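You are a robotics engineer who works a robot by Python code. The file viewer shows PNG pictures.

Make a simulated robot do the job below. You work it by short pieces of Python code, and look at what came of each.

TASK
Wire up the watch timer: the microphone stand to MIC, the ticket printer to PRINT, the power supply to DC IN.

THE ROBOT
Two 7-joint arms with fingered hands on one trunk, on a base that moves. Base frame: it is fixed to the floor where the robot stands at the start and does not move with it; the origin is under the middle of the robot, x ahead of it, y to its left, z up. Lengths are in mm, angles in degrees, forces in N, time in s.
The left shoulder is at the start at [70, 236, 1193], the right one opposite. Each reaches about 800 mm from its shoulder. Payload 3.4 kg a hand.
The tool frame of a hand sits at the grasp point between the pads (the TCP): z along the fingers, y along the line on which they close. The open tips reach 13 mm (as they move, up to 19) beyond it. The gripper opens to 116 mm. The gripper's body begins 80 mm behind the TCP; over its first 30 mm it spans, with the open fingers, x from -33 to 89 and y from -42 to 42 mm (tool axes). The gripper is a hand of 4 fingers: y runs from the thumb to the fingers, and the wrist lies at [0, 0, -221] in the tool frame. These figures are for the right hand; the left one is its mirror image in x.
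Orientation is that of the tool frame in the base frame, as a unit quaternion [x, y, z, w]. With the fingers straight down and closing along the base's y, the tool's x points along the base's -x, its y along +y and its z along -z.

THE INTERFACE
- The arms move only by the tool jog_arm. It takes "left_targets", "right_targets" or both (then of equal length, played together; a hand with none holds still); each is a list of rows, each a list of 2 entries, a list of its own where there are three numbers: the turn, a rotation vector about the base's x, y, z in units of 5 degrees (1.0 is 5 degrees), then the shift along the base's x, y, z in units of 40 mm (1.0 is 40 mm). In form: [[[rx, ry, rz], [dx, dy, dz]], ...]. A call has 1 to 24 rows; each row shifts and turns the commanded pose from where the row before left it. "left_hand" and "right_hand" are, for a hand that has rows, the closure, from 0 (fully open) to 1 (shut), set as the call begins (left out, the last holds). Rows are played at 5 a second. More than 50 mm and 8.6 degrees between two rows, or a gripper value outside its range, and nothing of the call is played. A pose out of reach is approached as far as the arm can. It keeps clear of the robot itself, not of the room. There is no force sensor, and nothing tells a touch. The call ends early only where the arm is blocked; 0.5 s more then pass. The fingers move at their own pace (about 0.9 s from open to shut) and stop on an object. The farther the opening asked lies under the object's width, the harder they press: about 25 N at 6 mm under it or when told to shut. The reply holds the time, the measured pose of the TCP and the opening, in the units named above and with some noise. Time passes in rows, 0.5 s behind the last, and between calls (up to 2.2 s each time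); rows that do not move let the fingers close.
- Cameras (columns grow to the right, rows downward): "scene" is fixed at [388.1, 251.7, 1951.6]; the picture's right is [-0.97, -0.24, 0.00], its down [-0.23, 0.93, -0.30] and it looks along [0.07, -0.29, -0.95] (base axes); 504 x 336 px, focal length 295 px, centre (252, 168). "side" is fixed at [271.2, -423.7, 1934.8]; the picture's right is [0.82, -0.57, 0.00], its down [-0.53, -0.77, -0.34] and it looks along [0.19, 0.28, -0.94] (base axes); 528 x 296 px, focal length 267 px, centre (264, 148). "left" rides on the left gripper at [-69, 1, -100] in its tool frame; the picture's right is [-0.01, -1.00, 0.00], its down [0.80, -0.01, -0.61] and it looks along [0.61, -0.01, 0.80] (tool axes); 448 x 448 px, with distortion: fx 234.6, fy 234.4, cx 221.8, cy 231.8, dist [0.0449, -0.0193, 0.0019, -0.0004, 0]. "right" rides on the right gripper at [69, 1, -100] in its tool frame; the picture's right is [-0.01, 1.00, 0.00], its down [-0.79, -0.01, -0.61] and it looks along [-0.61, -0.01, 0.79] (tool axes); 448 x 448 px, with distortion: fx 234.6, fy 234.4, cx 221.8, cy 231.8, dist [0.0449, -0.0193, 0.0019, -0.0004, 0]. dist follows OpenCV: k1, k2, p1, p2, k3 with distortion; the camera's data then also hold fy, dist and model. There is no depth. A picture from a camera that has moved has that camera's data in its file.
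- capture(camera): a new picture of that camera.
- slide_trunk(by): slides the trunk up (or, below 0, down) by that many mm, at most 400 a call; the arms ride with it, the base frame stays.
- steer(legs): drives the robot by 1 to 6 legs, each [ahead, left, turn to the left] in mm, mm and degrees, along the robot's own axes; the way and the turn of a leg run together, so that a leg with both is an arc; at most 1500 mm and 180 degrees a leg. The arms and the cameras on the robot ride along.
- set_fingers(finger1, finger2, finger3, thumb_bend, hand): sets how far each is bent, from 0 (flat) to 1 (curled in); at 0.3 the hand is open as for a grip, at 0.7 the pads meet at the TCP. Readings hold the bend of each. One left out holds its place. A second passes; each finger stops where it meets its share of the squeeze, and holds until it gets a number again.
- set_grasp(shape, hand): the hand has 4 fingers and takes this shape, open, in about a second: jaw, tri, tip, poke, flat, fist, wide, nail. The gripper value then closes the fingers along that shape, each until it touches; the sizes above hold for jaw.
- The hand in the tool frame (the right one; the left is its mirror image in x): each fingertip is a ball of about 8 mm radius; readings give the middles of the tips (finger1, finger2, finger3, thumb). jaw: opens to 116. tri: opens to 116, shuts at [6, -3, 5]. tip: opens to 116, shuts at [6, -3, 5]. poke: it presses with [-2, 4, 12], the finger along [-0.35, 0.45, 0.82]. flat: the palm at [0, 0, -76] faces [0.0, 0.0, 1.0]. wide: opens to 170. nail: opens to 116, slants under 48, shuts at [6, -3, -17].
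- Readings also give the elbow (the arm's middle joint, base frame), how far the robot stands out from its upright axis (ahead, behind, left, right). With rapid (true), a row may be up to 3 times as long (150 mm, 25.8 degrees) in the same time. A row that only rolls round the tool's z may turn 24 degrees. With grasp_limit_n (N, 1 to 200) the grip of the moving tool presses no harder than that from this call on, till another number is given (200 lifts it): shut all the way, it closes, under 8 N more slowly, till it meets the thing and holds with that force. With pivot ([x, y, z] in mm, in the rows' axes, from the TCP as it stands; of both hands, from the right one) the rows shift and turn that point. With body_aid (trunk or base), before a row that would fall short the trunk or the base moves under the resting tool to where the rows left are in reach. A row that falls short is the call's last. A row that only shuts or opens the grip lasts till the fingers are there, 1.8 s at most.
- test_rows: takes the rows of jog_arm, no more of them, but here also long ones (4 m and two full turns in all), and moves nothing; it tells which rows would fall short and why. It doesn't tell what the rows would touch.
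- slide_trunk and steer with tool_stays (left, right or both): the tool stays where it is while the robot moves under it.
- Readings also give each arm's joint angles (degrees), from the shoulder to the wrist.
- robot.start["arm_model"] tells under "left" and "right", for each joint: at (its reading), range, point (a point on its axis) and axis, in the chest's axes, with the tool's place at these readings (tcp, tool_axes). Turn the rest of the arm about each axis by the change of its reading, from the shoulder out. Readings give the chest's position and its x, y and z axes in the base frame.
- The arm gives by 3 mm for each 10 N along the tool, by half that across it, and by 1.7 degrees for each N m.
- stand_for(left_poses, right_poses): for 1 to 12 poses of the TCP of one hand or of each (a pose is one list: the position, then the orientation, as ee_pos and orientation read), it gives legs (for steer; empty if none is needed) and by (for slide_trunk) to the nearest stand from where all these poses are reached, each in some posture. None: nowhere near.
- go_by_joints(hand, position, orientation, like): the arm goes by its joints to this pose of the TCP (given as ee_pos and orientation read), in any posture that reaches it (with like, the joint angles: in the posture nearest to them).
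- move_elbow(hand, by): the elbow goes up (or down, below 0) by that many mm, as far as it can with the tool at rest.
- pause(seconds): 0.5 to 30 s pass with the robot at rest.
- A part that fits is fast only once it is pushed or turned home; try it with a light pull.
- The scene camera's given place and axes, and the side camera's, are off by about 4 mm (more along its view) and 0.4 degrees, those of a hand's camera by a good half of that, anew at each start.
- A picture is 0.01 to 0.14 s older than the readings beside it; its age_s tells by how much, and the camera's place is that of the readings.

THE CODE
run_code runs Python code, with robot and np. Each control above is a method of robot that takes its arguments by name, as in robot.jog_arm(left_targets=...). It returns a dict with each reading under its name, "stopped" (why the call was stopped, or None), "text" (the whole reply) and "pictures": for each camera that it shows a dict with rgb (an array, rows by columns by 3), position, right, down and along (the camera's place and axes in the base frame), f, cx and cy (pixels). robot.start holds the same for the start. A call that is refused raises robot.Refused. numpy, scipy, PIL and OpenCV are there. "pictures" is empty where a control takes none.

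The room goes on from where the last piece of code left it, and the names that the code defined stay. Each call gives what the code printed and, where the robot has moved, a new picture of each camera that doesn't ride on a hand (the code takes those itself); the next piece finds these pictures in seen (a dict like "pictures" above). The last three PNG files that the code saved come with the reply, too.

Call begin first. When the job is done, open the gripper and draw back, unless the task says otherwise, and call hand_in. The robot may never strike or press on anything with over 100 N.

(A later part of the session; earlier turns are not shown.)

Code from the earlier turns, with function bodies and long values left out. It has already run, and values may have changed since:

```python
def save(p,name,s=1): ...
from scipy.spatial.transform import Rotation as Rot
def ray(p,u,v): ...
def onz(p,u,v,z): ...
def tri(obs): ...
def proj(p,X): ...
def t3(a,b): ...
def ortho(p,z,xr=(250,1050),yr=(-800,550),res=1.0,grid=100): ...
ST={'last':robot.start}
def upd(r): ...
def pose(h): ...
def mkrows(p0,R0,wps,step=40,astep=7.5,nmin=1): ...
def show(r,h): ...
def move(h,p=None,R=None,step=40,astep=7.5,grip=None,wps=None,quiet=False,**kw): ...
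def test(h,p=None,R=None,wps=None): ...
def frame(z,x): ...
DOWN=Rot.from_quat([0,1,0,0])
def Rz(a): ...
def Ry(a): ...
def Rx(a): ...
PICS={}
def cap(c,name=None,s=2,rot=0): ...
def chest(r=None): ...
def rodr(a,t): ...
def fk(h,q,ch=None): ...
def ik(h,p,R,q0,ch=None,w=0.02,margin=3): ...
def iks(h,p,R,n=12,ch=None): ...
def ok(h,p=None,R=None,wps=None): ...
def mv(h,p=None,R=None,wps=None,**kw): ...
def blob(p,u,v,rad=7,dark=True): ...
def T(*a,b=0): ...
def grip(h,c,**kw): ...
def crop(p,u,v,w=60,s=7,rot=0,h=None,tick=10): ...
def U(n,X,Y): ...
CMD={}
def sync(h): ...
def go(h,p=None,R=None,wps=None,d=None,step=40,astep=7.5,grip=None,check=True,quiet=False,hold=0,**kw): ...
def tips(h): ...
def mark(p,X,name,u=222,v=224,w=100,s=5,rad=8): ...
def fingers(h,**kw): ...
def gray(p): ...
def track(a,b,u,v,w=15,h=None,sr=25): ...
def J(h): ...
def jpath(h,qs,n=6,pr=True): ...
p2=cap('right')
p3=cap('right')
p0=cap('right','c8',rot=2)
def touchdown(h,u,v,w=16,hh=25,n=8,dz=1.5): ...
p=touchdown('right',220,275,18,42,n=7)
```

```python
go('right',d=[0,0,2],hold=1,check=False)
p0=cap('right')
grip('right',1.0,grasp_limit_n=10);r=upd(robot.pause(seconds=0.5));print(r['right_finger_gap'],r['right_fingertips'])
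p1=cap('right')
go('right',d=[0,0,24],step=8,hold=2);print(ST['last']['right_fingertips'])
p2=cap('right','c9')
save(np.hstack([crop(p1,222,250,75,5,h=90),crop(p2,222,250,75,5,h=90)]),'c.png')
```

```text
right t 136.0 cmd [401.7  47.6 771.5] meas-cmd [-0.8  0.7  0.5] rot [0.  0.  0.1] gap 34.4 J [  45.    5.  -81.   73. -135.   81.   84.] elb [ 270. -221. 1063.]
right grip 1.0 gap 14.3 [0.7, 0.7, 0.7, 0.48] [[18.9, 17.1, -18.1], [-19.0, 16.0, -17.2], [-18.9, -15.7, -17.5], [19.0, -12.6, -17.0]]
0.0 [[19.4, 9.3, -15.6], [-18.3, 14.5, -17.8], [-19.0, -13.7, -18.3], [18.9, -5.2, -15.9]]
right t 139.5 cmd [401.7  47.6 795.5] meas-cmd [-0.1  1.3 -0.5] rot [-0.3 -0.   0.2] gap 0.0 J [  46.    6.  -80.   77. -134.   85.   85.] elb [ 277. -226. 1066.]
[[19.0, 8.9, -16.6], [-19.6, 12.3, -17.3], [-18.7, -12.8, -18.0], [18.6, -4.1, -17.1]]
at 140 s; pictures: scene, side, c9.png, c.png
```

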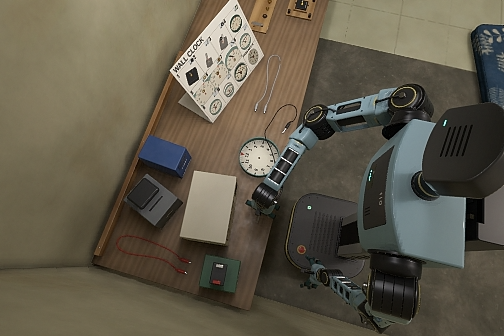

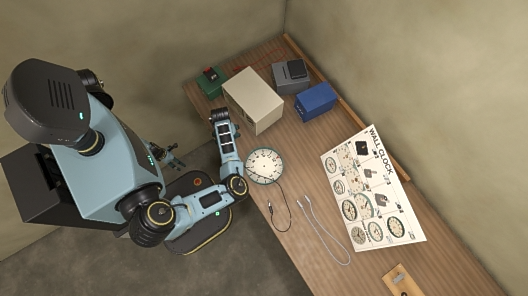

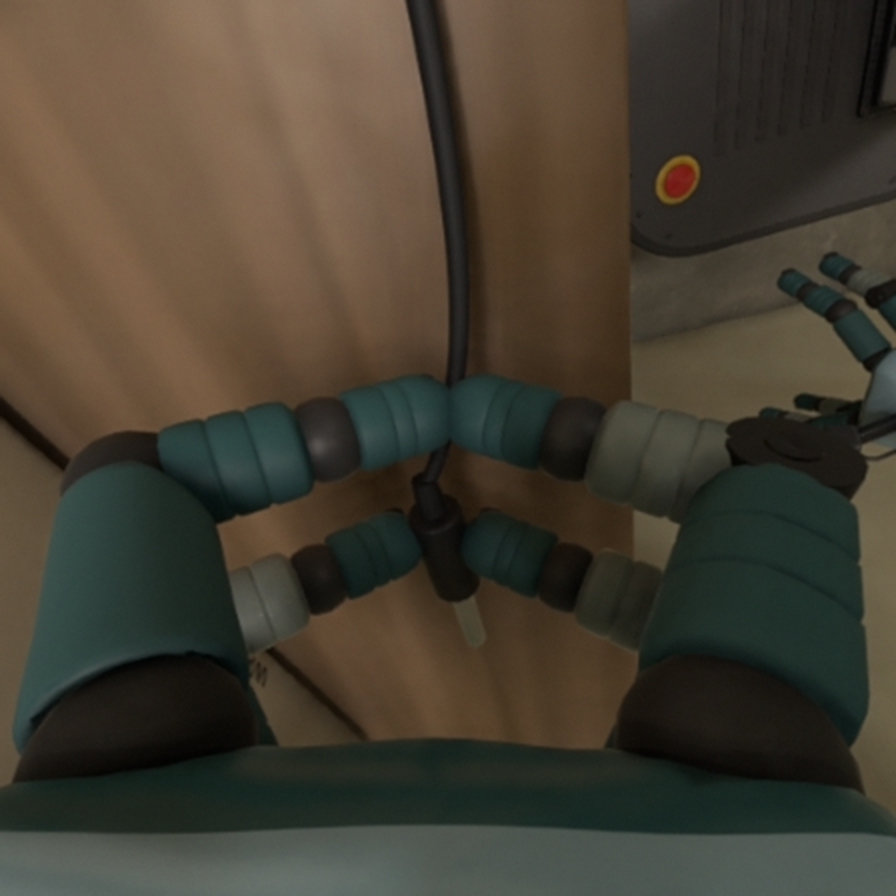

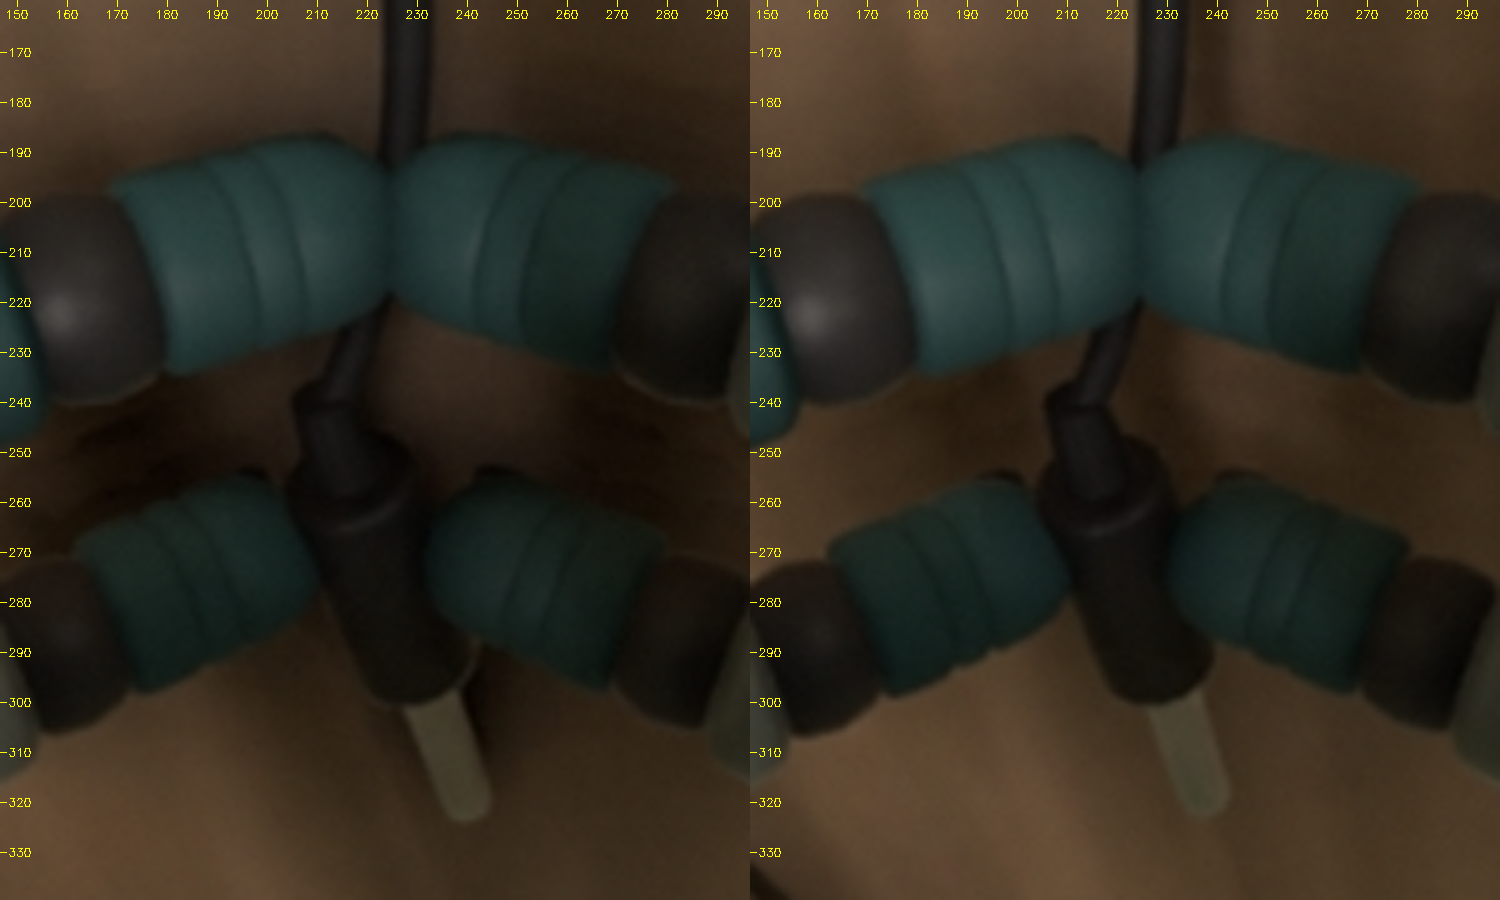

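```python
go('right',d=[0,0,-19],step=8,hold=1)
fingers('right',finger1=0.55,thumb_bend=0.55)
p1=cap('right')
r=upd(robot.pause(seconds=1.5));print(r['right_fingertips'])
p2=cap('right','c10')
save(np.hstack([crop(p1,222,250,75,5,h=90),crop(p2,222,250,75,5,h=90)]),'c.png')
```

```text
right t 140.7 cmd [401.7  47.6 776.5] meas-cmd [ 0.6  1.6 -0.8] rot [-0.2  0.   0.2] gap 0.0 J [  45.    4.  -81.   73. -134.   82.   84.] elb [ 272. -220. 1060.]
right gap 2.1 [0.74, 0.74, 0.74, 0.56] [[18.8, 9.3, -12.8], [-19.5, 9.6, -19.7], [-18.3, -10.5, -18.7], [19.9, -7.6, -12.1]]
[[18.5, 9.4, -11.7], [-19.5, 9.6, -19.7], [-18.3, -10.5, -18.7], [18.5, -8.1, -11.3]]
at 143 s; pictures: scene, side, c10.png, c.png
```

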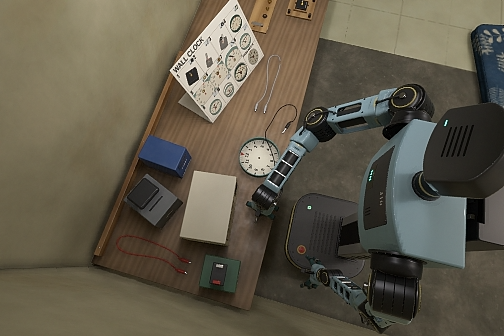

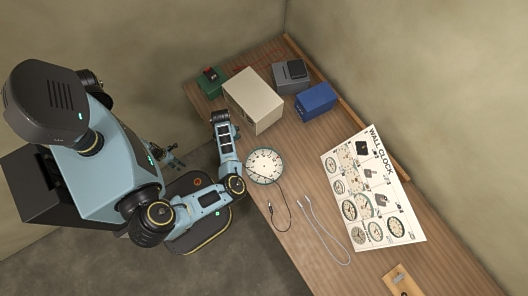

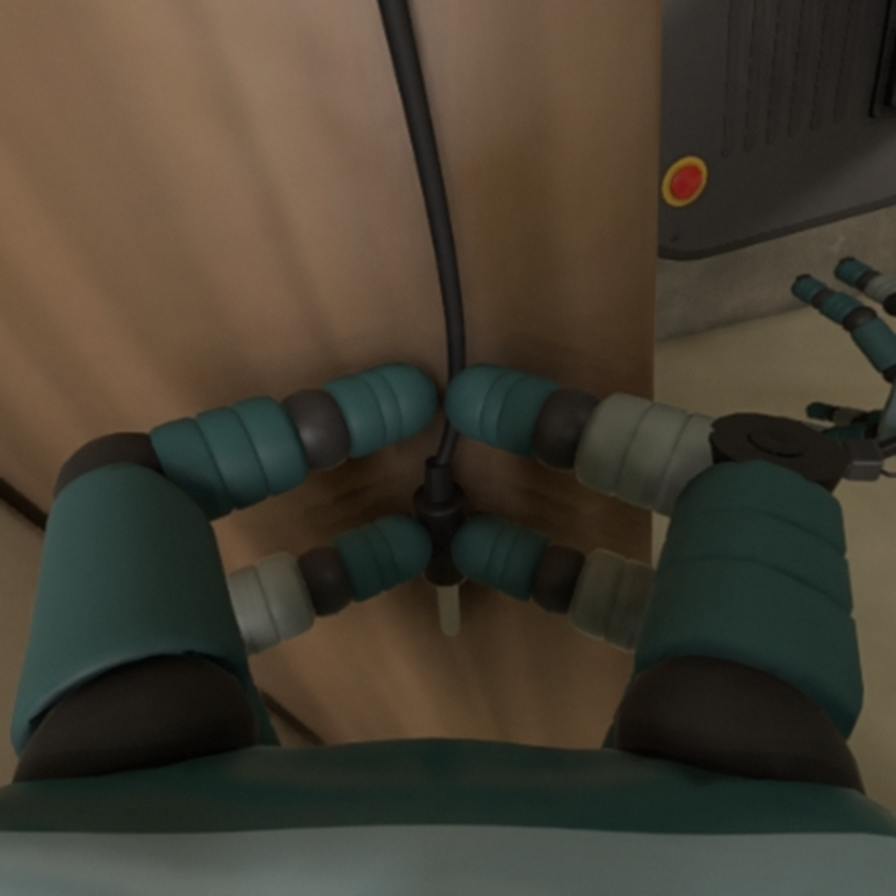

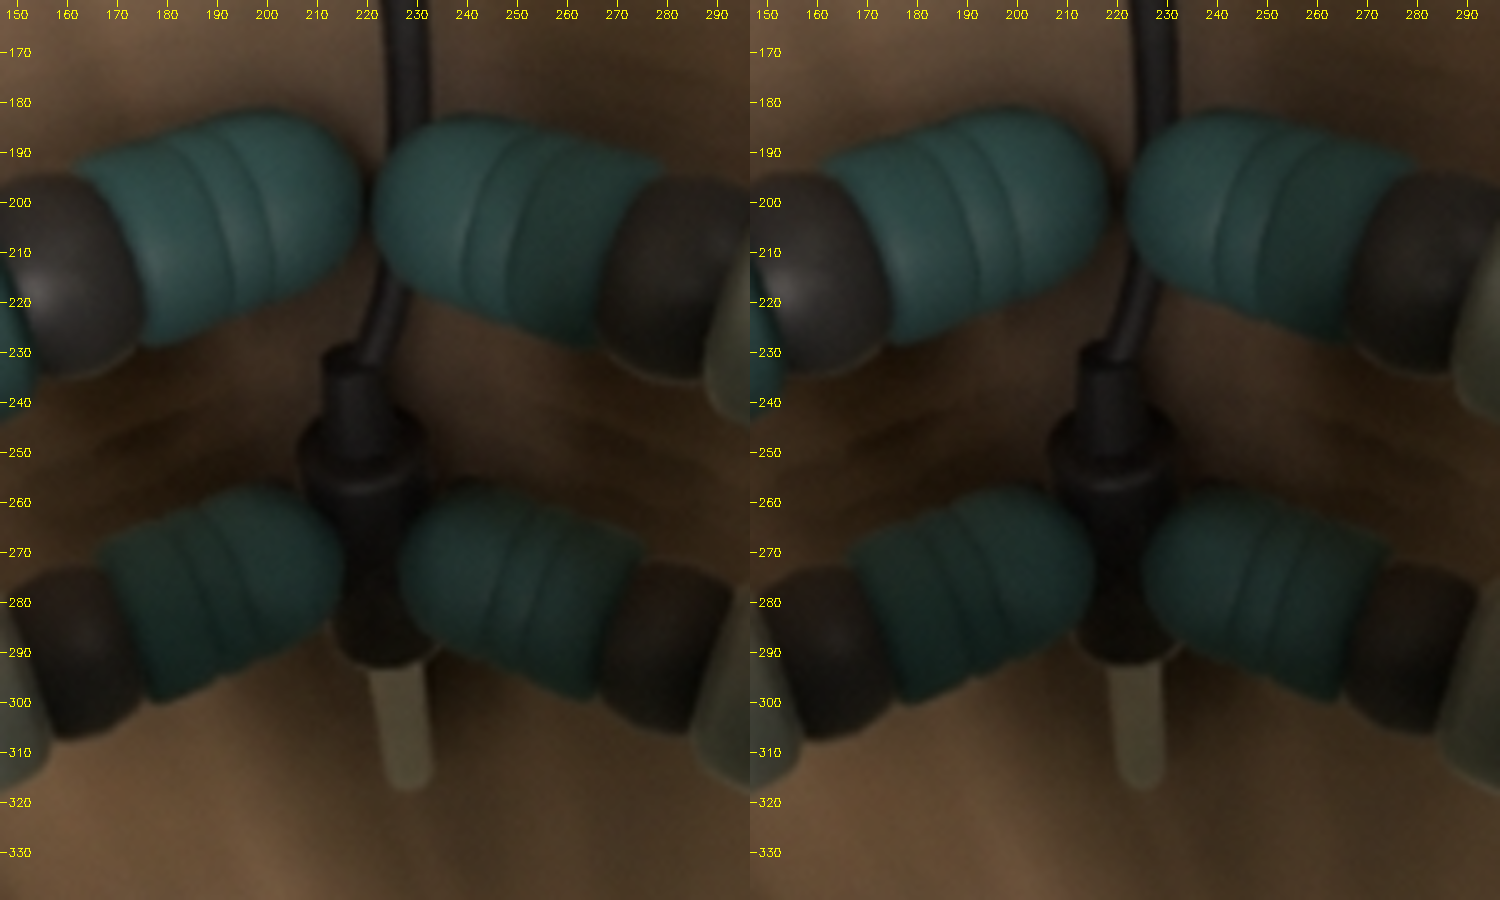

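```python
r=upd(robot.jog_arm(right_targets=[[[0,0,0],[0,0,0.1]]]*3,right_hand=0.68,grasp_limit_n=200));CMD['right']=(CMD['right'][0]+[0,0,12],CMD['right'][1])
print(r['right_shape'],r['right_fingertips'])
go('right',d=[0,0,12],hold=2);print(ST['last']['right_fingertips'])
p=cap('right','c11',rot=2)
save(ortho(p,787.5,(370,470),(0,140),0.2,10),'o1.png')
```

```text
nail [[19.3, 24.1, -16.3], [-18.7, 26.1, -17.5], [-19.1, -25.9, -16.1], [18.5, -25.0, -16.8]]
right t 144.9 cmd [401.7  47.6 800.5] meas-cmd [ 0.8  1.5 -1.1] rot [-0.3 -0.   0.2] gap 36.0 J [  46.    6.  -80.   78. -133.   85.   86.] elb [ 279. -225. 1067.]
[[19.3, 24.1, -16.3], [-18.7, 26.1, -17.5], [-19.1, -25.9, -16.1], [18.5, -25.0, -16.8]]
at 145 s; pictures: scene, side, c11.png, o1.png
```

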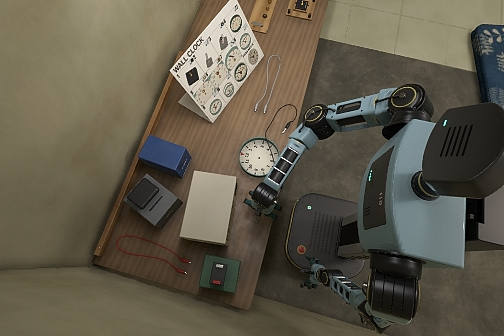

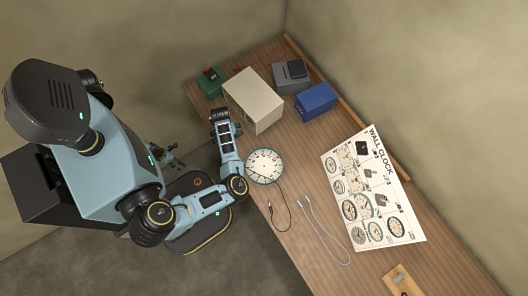

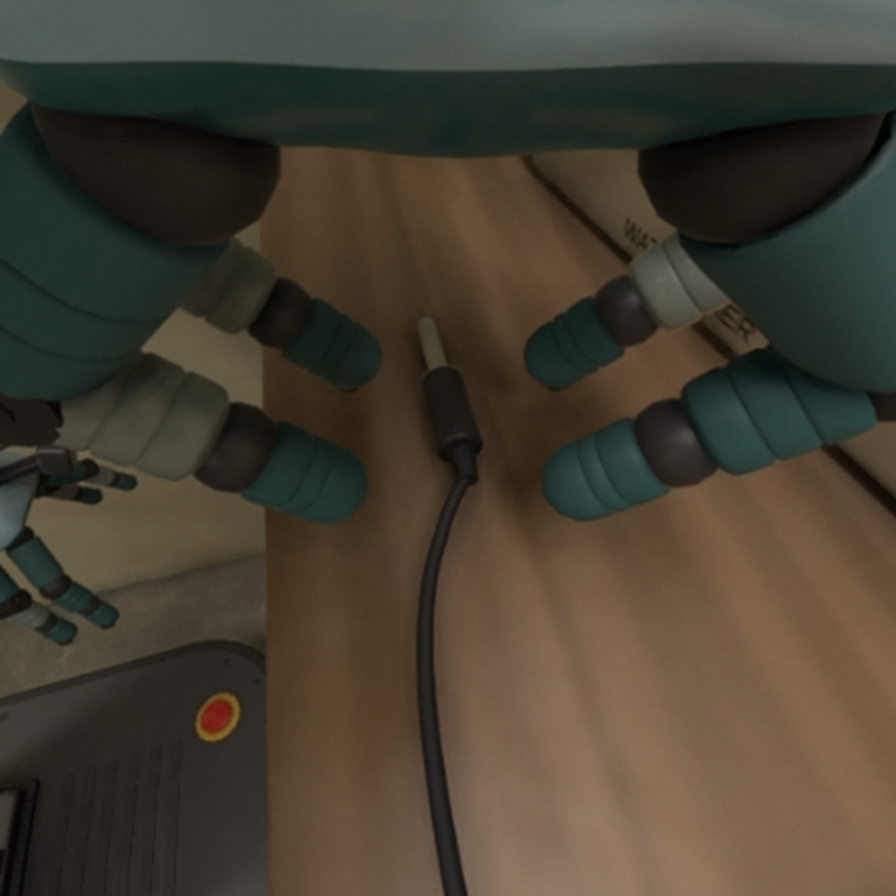

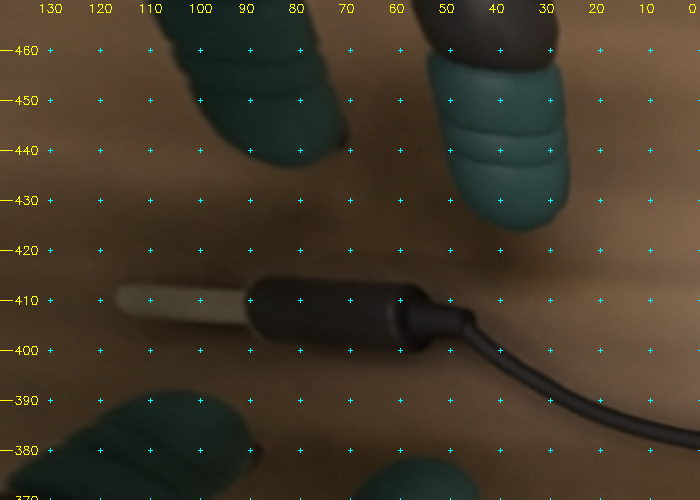

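```python
def dirv(a): return np.array([np.cos(np.radians(a)),np.sin(np.radians(a)),0])
pin=np.array([406.3,57.5,0])+dirv(86)*(13-2.2)
yaw=83
tp=pin-19*dirv(yaw)
go('right',[tp[0],tp[1],780],Rz(yaw)*DOWN,step=8,astep=3)
go('right',[tp[0],tp[1],771.8],step=4,hold=2)
p0=cap('right')
grip('right',0.94);r=upd(robot.pause(seconds=1));print(r['right_finger_gap'],r['right_fingertips'])
p1=cap('right')
go('right',d=[0,0,24],step=8,hold=5);print(ST['last']['right_fingertips'])
p2=cap('right','c12')
save(np.hstack([crop(p,222,250,60,4,h=90) for p in (p0,p1,p2)]),'c.png')
```

```text
right t 146.2 cmd [404.7  49.4 780. ] meas-cmd [ 0.3  0.5 -0.8] rot [-0.4  0.1  0.2] gap 36.0 J [  47.    4.  -82.   73. -133.   82.   76.] elb [ 279. -218. 1069.]
right t 147.7 cmd [404.7  49.4 771.8] meas-cmd [0.4 1.6 1.4] rot [-0.2 -0.1  0. ] gap 35.9 J [  46.    4.  -82.   72. -133.   80.   76.] elb [ 278. -218. 1065.]
right grip 0.94 gap 7.9 [0.77, 0.73, 0.73, 0.51] [[19.0, 5.7, -23.1], [-19.1, 12.0, -19.3], [-18.5, -11.8, -19.4], [18.9, -6.7, -22.3]]
8.0 [[19.5, 13.0, -15.9], [-19.0, 12.8, -16.4], [-18.6, -12.4, -16.1], [19.2, -12.2, -18.1]]
right t 151.7 cmd [404.7  49.4 795.8] meas-cmd [ 0.2  1.6 -0.7] rot [-0.4  0.1 -0.1] gap 8.0 J [  48.    5.  -82.   76. -132.   84.   77.] elb [ 285. -223. 1070.]
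[[19.0, 12.1, -17.0], [-19.2, 12.2, -16.5], [-19.2, -11.4, -17.3], [19.2, -12.2, -18.1]]
at 152 s; pictures: scene, side, c12.png, c.png
```

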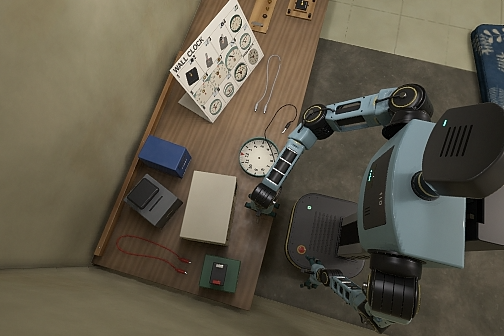

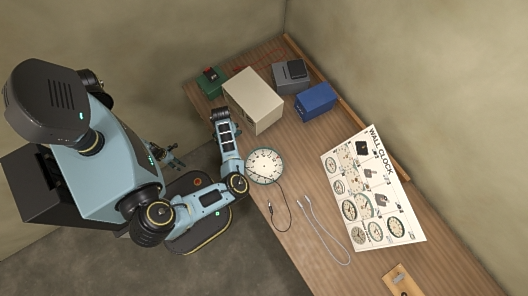

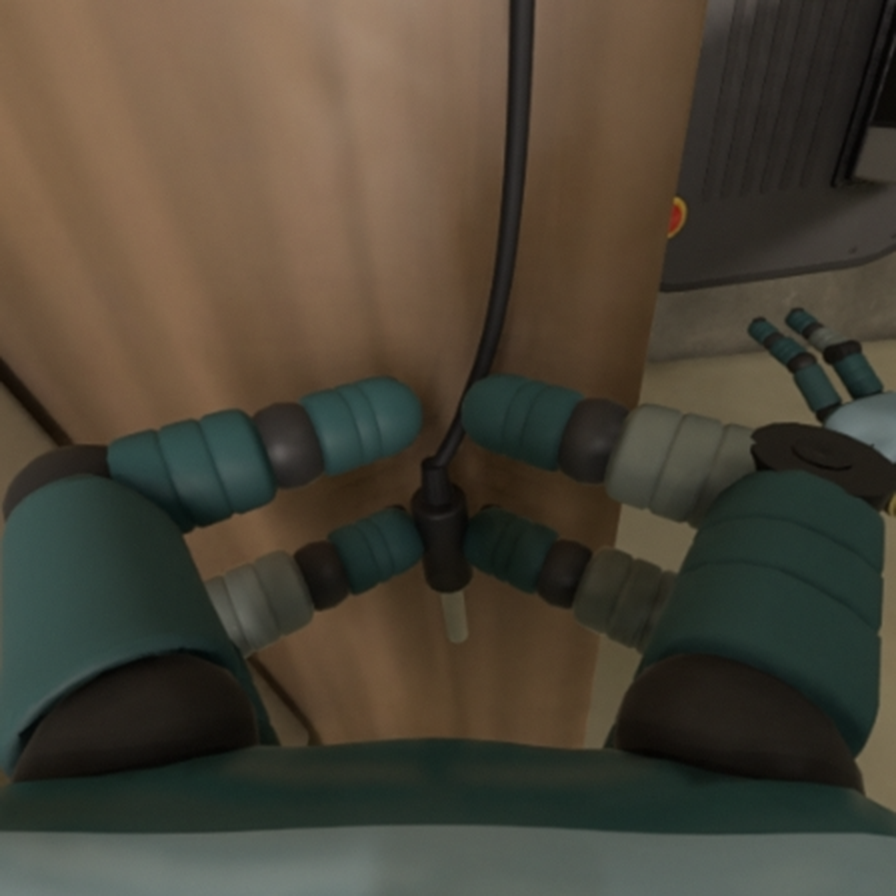

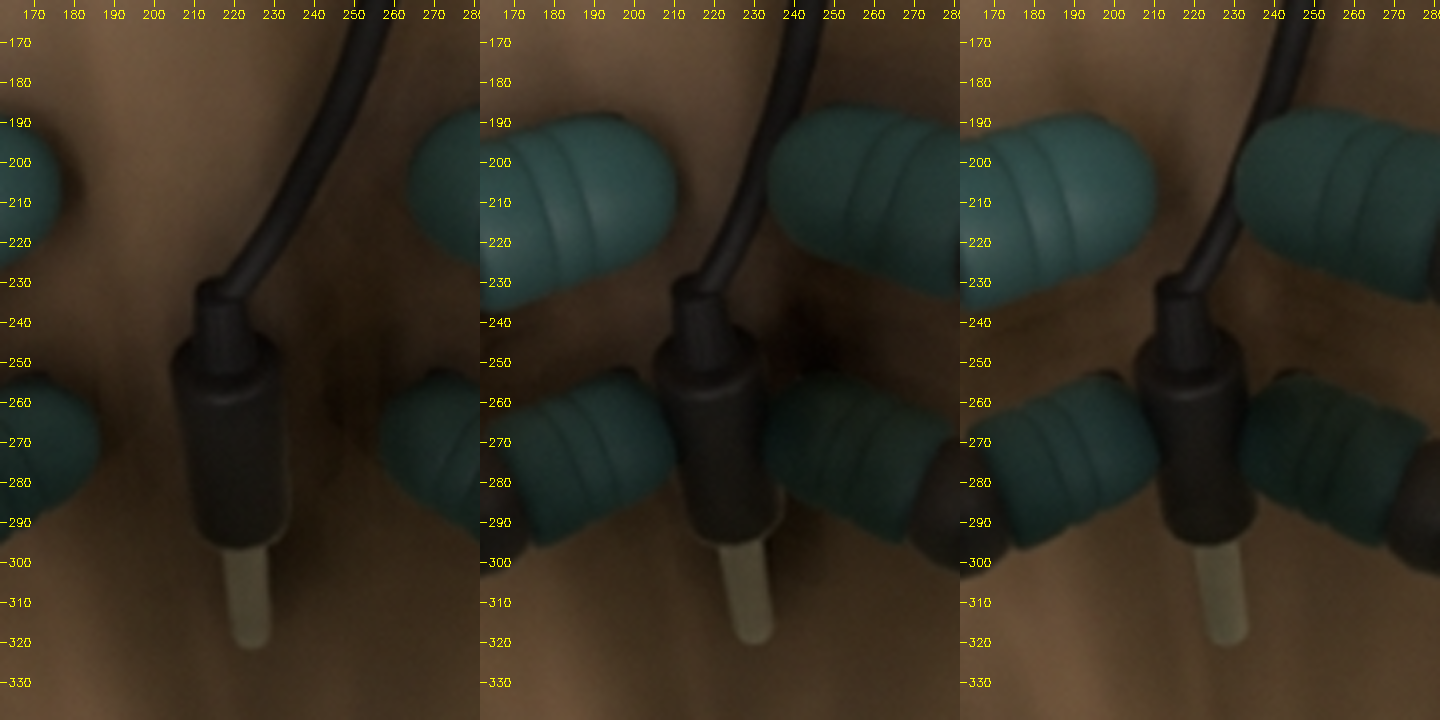

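```python
p0=cap('right')
grip('right',1.0);r=upd(robot.pause(seconds=1));print(r['right_finger_gap'],r['right_fingertips'])
p1=cap('right')
r=upd(robot.pause(seconds=4));print(r['right_finger_gap'],r['right_fingertips'])
p2=cap('right','c13')
save(np.hstack([crop(p,222,250,60,4,h=90) for p in (p0,p1,p2)]),'c.png')
```

```text
right grip 1.0 gap 0.0 [0.75, 0.73, 0.72, 0.57] [[19.6, 6.3, -16.4], [-19.2, 12.2, -16.5], [-19.6, -12.9, -16.9], [19.2, -4.3, -15.9]]
0.0 [[19.6, 5.7, -15.6], [-19.1, 11.5, -18.3], [-18.7, -12.4, -17.9], [19.1, -3.9, -17.0]]
0.0 [[19.6, 5.7, -15.6], [-19.1, 11.5, -18.3], [-18.9, -11.3, -17.9], [19.1, -3.9, -17.0]]
at 160 s; pictures: scene, side, c13.png, c.png
```

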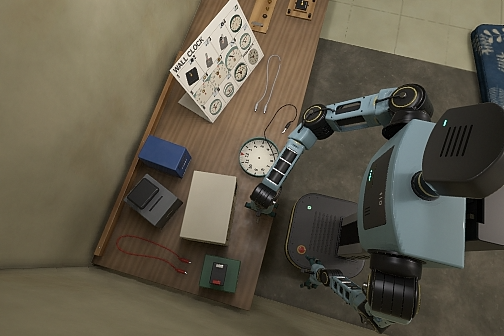

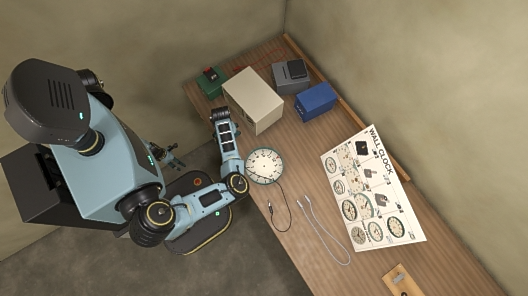

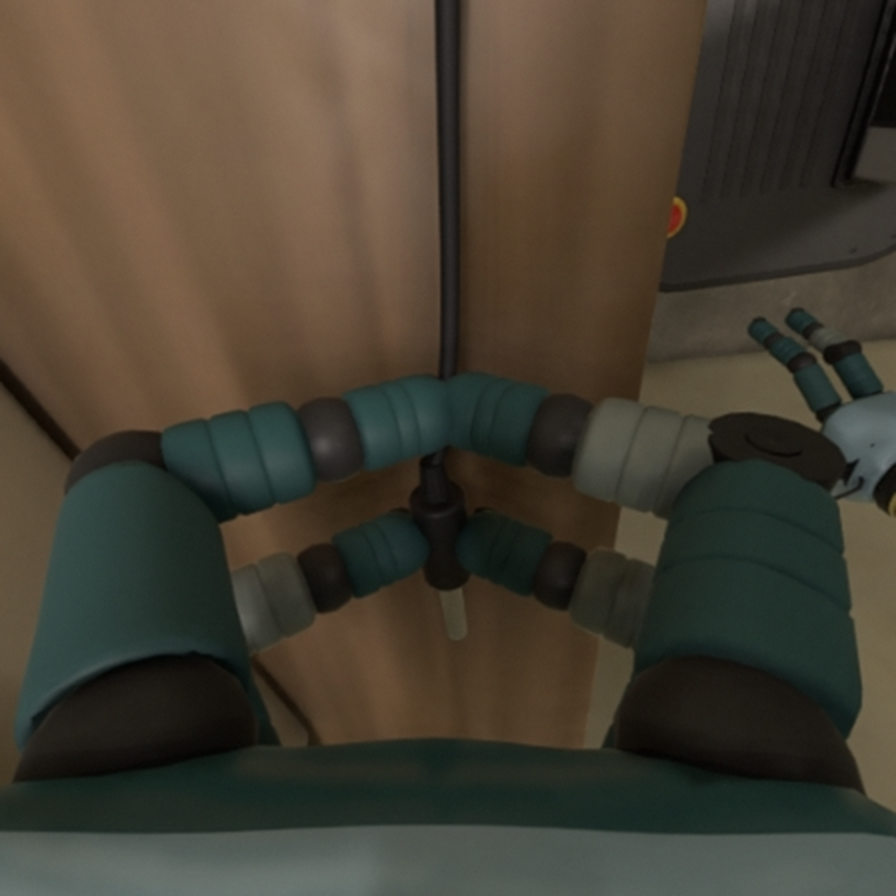

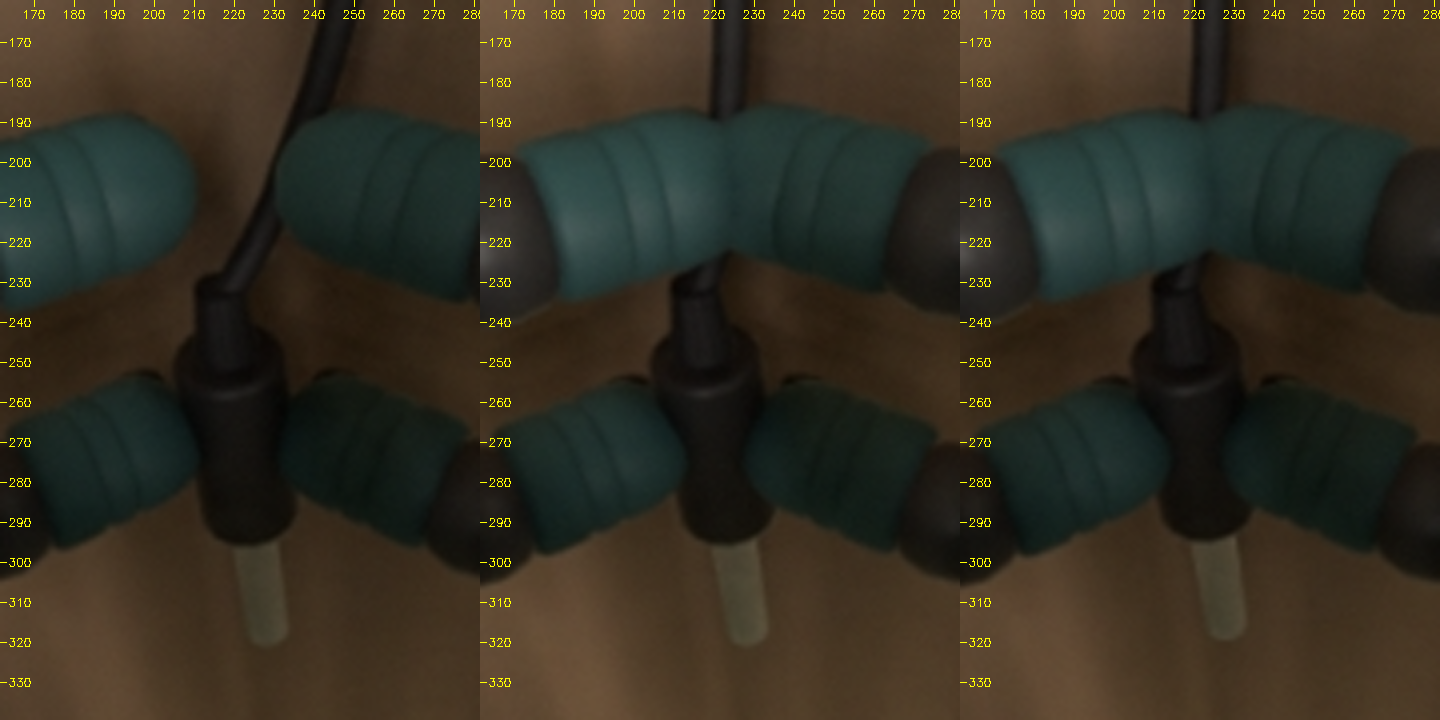

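```python
def toolcam(h):
    p=robot.start['pictures'][h];R=Rot.from_quat(robot.start[h+'_orientation']);Ri=R.inv()
    c={k:v for k,v in p.items() if k!='rgb'}
    c['position']=np.array([69. if h=='right' else -69.,1,-100])
    for k in('right','down','along'):c[k]=Ri.apply(p[k])
    return c
TC={h:toolcam(h) for h in('left','right')}
for h in TC:print([np.round(TC[h][k],4).tolist() for k in('right','down','along')])
print(onz(TC['right'],227.5,318,-14),onz(TC['right'],218,249,-14))
go('right',[403,75,808],Rz(50)*DOWN,step=10,astep=4,hold=1)
p1=cap('right')
go('right',[405,98,808],Rz(0)*DOWN,step=10,astep=4,hold=2)
p2=cap('right','d1',rot=2);print(ST['last']['right_fingertips'])
save(np.hstack([crop(p,222,270,60,4,h=110) for p in (PICS['c13'],p1,p2)]),'c.png')
```

```text
[[-0.0075, -1.0, -0.0003], [0.7936, -0.0058, -0.6083], [0.6083, -0.0049, 0.7936]]
[[-0.0122, 1.0, 0.0006], [-0.7933, -0.0093, -0.6087], [-0.6087, -0.0079, 0.7935]]
[-66.2   2.9 -14. ] [ -7.6  -1.8 -14. ]
right t 164.4 cmd [403.  75. 808.] meas-cmd [-0.2  0.6 -0.4] rot [-0.3  0.   0.2] gap 0.0 J [  45.    0.  -76.   73. -137.   88.  108.] elb [ 274. -199. 1062.]
right t 167.7 cmd [405.  98. 808.] meas-cmd [ 0.2  0.6 -1.4] rot [-0.2  0.   0. ] gap 0.0 J [  39.   -8.  -68.   66. -147.   90.  153.] elb [ 255. -165. 1054.]
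[[19.5, 6.1, -16.8], [-19.3, 4.9, -20.7], [-19.3, -4.9, -20.7], [19.3, -3.9, -18.1]]
at 168 s; pictures: scene, side, d1.png, c.png
```

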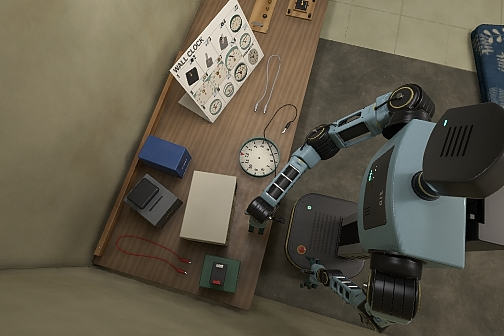

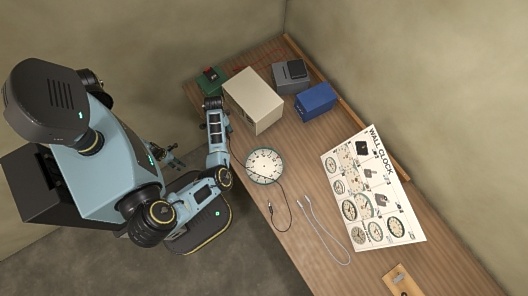

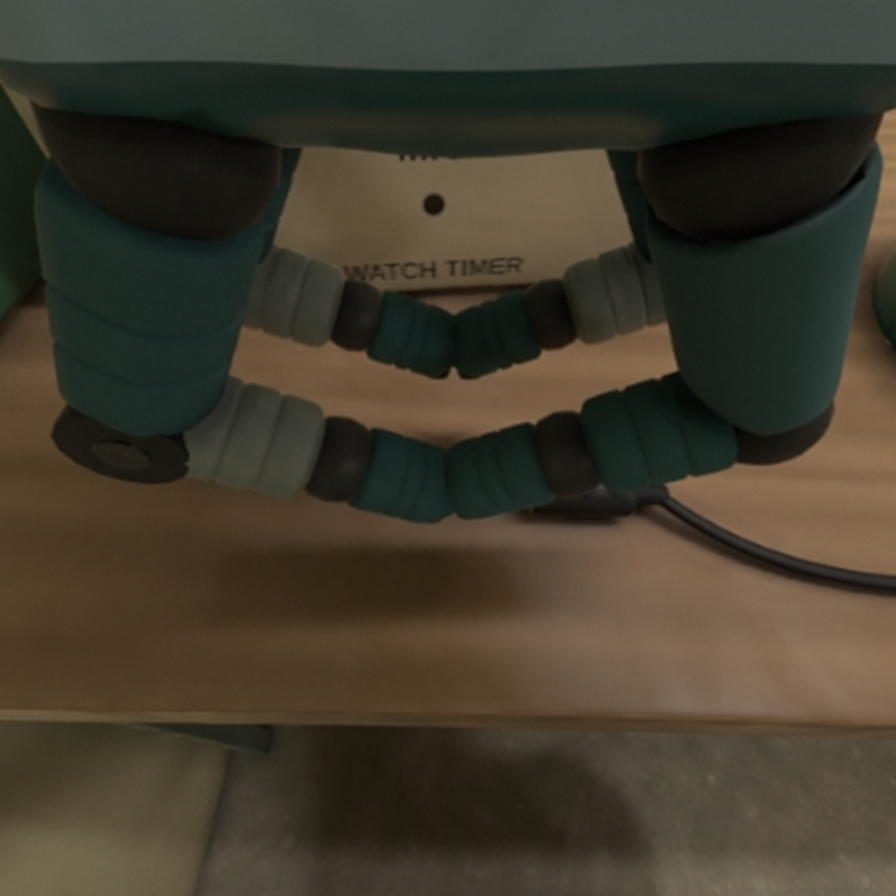

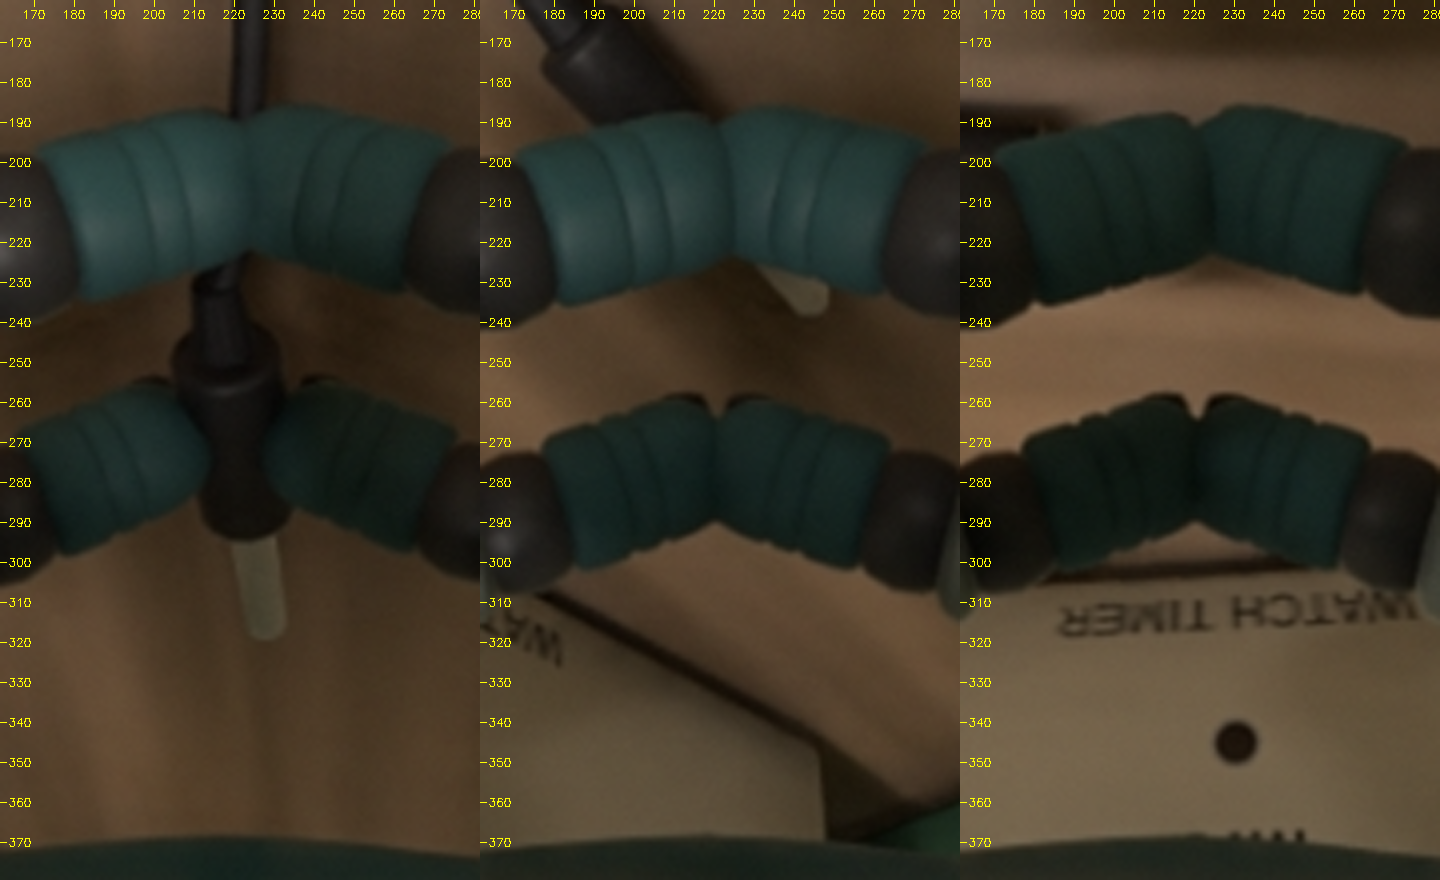

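```python
r=upd(robot.jog_arm(right_targets=[[[0,0,0],[0,0,0.5]]]*2,right_hand=0.7));CMD['right']=(CMD['right'][0]+[0,0,40],CMD['right'][1])
go('right',[403,50,850],Rz(83)*DOWN,step=20,astep=7)
r=upd(robot.set_grasp(shape='jaw',hand='right'));grip('right',0.76,grasp_limit_n=5)
go('right',[403,50,825],hold=2)
p=cap('right','d2',rot=2)
save(ortho(p,787.5,(370,470),(0,140),0.2,10),'o1.png')
```

```text
right t 171.7 cmd [403.  50. 850.] meas-cmd [ 0.3  0.  -1.4] rot [ 0.1 -0.2 -0.2] gap 34.3 J [  53.    8.  -81.   85. -127.   90.   82.] elb [ 299. -238. 1092.]
right grip 0.76 gap 27.1 [0.61, 0.61, 0.6, 0.6] [[17.9, 20.5, 5.0], [-18.8, 20.8, 5.0], [-19.2, -21.5, 4.9], [19.6, -20.7, 3.9]]
right t 175.4 cmd [403.  50. 825.] meas-cmd [ 0.   1.4 -1.4] rot [-0.  -0.2 -0.1] gap 28.0 J [  51.    7.  -82.   82. -129.   86.   80.] elb [ 294. -234. 1081.]
at 175 s; pictures: scene, side, d2.png, o1.png
```

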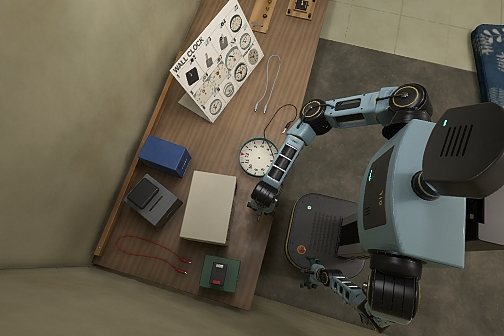

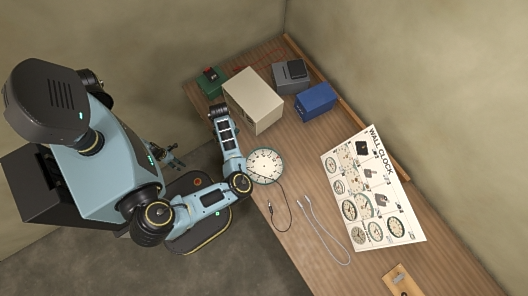

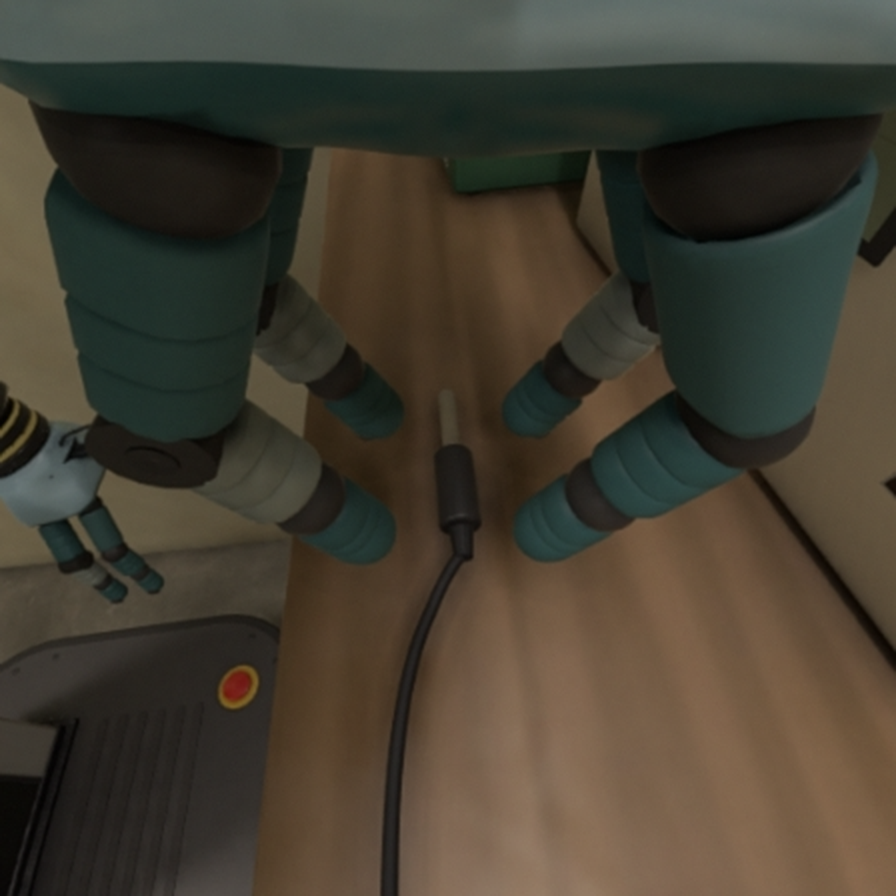

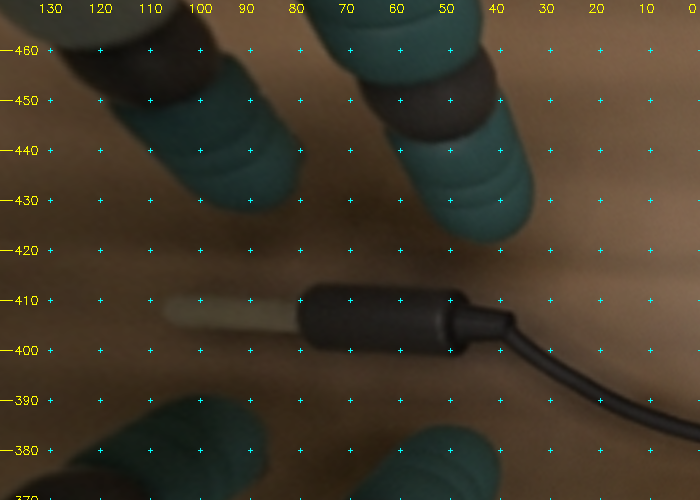

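```python
def probe(h,pt,xy,R,z0=796,n=7,dz=1.5):
    pt=np.array(pt,float)
    go(h,np.r_[xy,z0+12]-R.apply(pt),R,step=15,astep=5,quiet=True)
    out=[]
    for i in range(n):
        go(h,np.r_[xy,z0-i*dz]-R.apply(pt),R,step=6,hold=1,quiet=True,check=False)
        p,Rm=pose(h);out.append((z0-i*dz,(p+Rm.apply(pt))[2]))
        if out[-1][1]-out[-1][0]>3.5:break
    print([(round(a,1),round(b,1)) for a,b in out],ST['last'][h+'_fingertips'])
    go(h,np.r_[xy,z0+12]-R.apply(pt),R,step=10,quiet=True,check=False)
for tilt in (0,18,35):
    probe('right',[19,0,5],[408,112],Rz(88)*Ry(-tilt)*DOWN,z0=793,n=8)
```

```text
[(793.0, np.float64(792.6)), (791.5, np.float64(790.8)), (790.0, np.float64(790.2)), (788.5, np.float64(789.7)), (787.0, np.float64(788.9)), (785.5, np.float64(788.8)), (784.0, np.float64(788.9))] [[18.7, 22.1, 3.8], [-19.6, 22.2, 4.1], [-19.5, -21.4, 4.9], [19.1, -22.5, 4.2]]
[(793.0, np.float64(793.2)), (791.5, np.float64(791.9)), (790.0, np.float64(789.9)), (788.5, np.float64(789.5)), (787.0, np.float64(789.0)), (785.5, np.float64(789.3))] [[19.5, 22.1, 4.3], [-19.1, 22.2, 5.3], [-19.5, -21.4, 4.9], [19.4, -21.4, 5.3]]
[(793.0, np.float64(792.6)), (791.5, np.float64(791.8)), (790.0, np.float64(789.6)), (788.5, np.float64(788.5)), (787.0, np.float64(788.6)), (785.5, np.float64(788.6)), (784.0, np.float64(788.4))] [[18.7, 20.8, 3.6], [-19.1, 22.2, 5.3], [-19.5, -21.4, 4.9], [18.7, -22.2, 4.2]]
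at 197 s; pictures: scene, side
```

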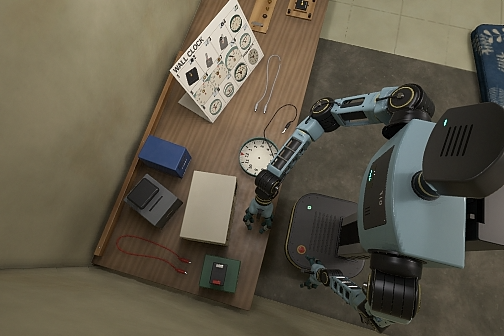

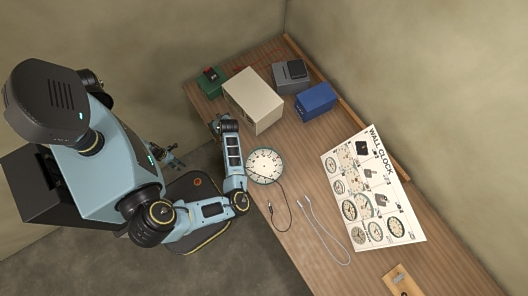

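```python
np.set_printoptions(precision=2)
go('right',[405,60,822],Rz(88)*DOWN,step=15,astep=5)
pin=np.array([405.5,48.5,0])+dirv(88)*(13-2.2);tp=pin-19*dirv(88)
fingers('right',finger1=0.55,thumb_bend=0.55)
go('right',[tp[0],tp[1],805],step=15)
go('right',[tp[0],tp[1],794],step=5,hold=2,grasp_limit_n=5)
p0=cap('right')
fingers('right',finger2=0.75,finger3=0.75)
p1=cap('right')
go('right',d=[0,0,10],step=5,hold=2)
p2=cap('right')
for i in range(4):
    r=upd(robot.pause(seconds=4));p=cap('right')
    print(r['time_s'],track(p2,p,222,284,7,12)[0],track(p2,p,221,218,13,12)[0],track(p2,p,200,245,10)[0],r['right_fingertips'][1:3])
save(np.hstack([crop(p,222,240,45,5,h=75) for p in (p0,p1,p2,p)]),'c.png')
```

```text
right t 198.5 cmd [405.  60. 822.] meas-cmd [-0.8  1.7  2.3] rot [-0.01 -0.32 -0.11] gap 27.0 J [  52.    5.  -84.   79. -128.   85.   76.] elb [ 296. -221. 1087.]
right gap 40.0 [0.58, 0.6, 0.6, 0.55] [[19.1, 24.8, 5.4], [-19.1, 22.2, 5.3], [-19.5, -21.4, 4.9], [18.0, -29.9, 4.7]]
right t 201.0 cmd [405.21  40.3  805.  ] meas-cmd [-0.81  1.6   1.7 ] rot [-0.01 -0.32  0.06] gap 42.2 J [  51.    8.  -84.   80. -128.   83.   75.] elb [ 291. -239. 1084.]
right t 202.2 cmd [405.21  40.3  794.  ] meas-cmd [-0.41  0.6  -0.3 ] rot [-0.09 -0.24  0.06] gap 43.4 J [  50.    8.  -85.   78. -129.   82.   74.] elb [ 288. -235. 1080.]
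right gap 44.7 [0.55, 0.62, 0.7, 0.55] [[19.6, 30.1, 4.3], [-18.6, 20.0, 5.9], [-18.8, -9.0, 1.8], [18.0, -29.9, 4.7]]
right t 205.1 cmd [405.21  40.3  804.  ] meas-cmd [0.49 0.1  0.1 ] rot [-0.01 -0.32 -0.11] gap 44.7 J [  51.    8.  -84.   80. -128.   83.   74.] elb [ 291. -240. 1081.]
209.1 [ 0.09 -0.14] [-0.02 -0.03] [-0.01  0.01] [[-19.3, 21.2, 5.2], [-19.5, -6.3, 1.8]]
213.1 [ 0.06 -0.1 ] [-0.03 -0.04] [-0.04  0.04] [[-19.3, 21.2, 5.2], [-19.5, -6.3, 1.8]]
217.1 [ 0.09 -0.12] [-0.04 -0.03] [-0.01  0.03] [[-19.3, 21.2, 5.2], [-19.5, -6.3, 1.8]]
221.1 [ 0.06 -0.11] [-0.02 -0.03] [-0.03  0.06] [[-19.3, 21.2, 5.2], [-19.5, -6.3, 1.8]]
at 221 s; pictures: scene, side, c.png
```

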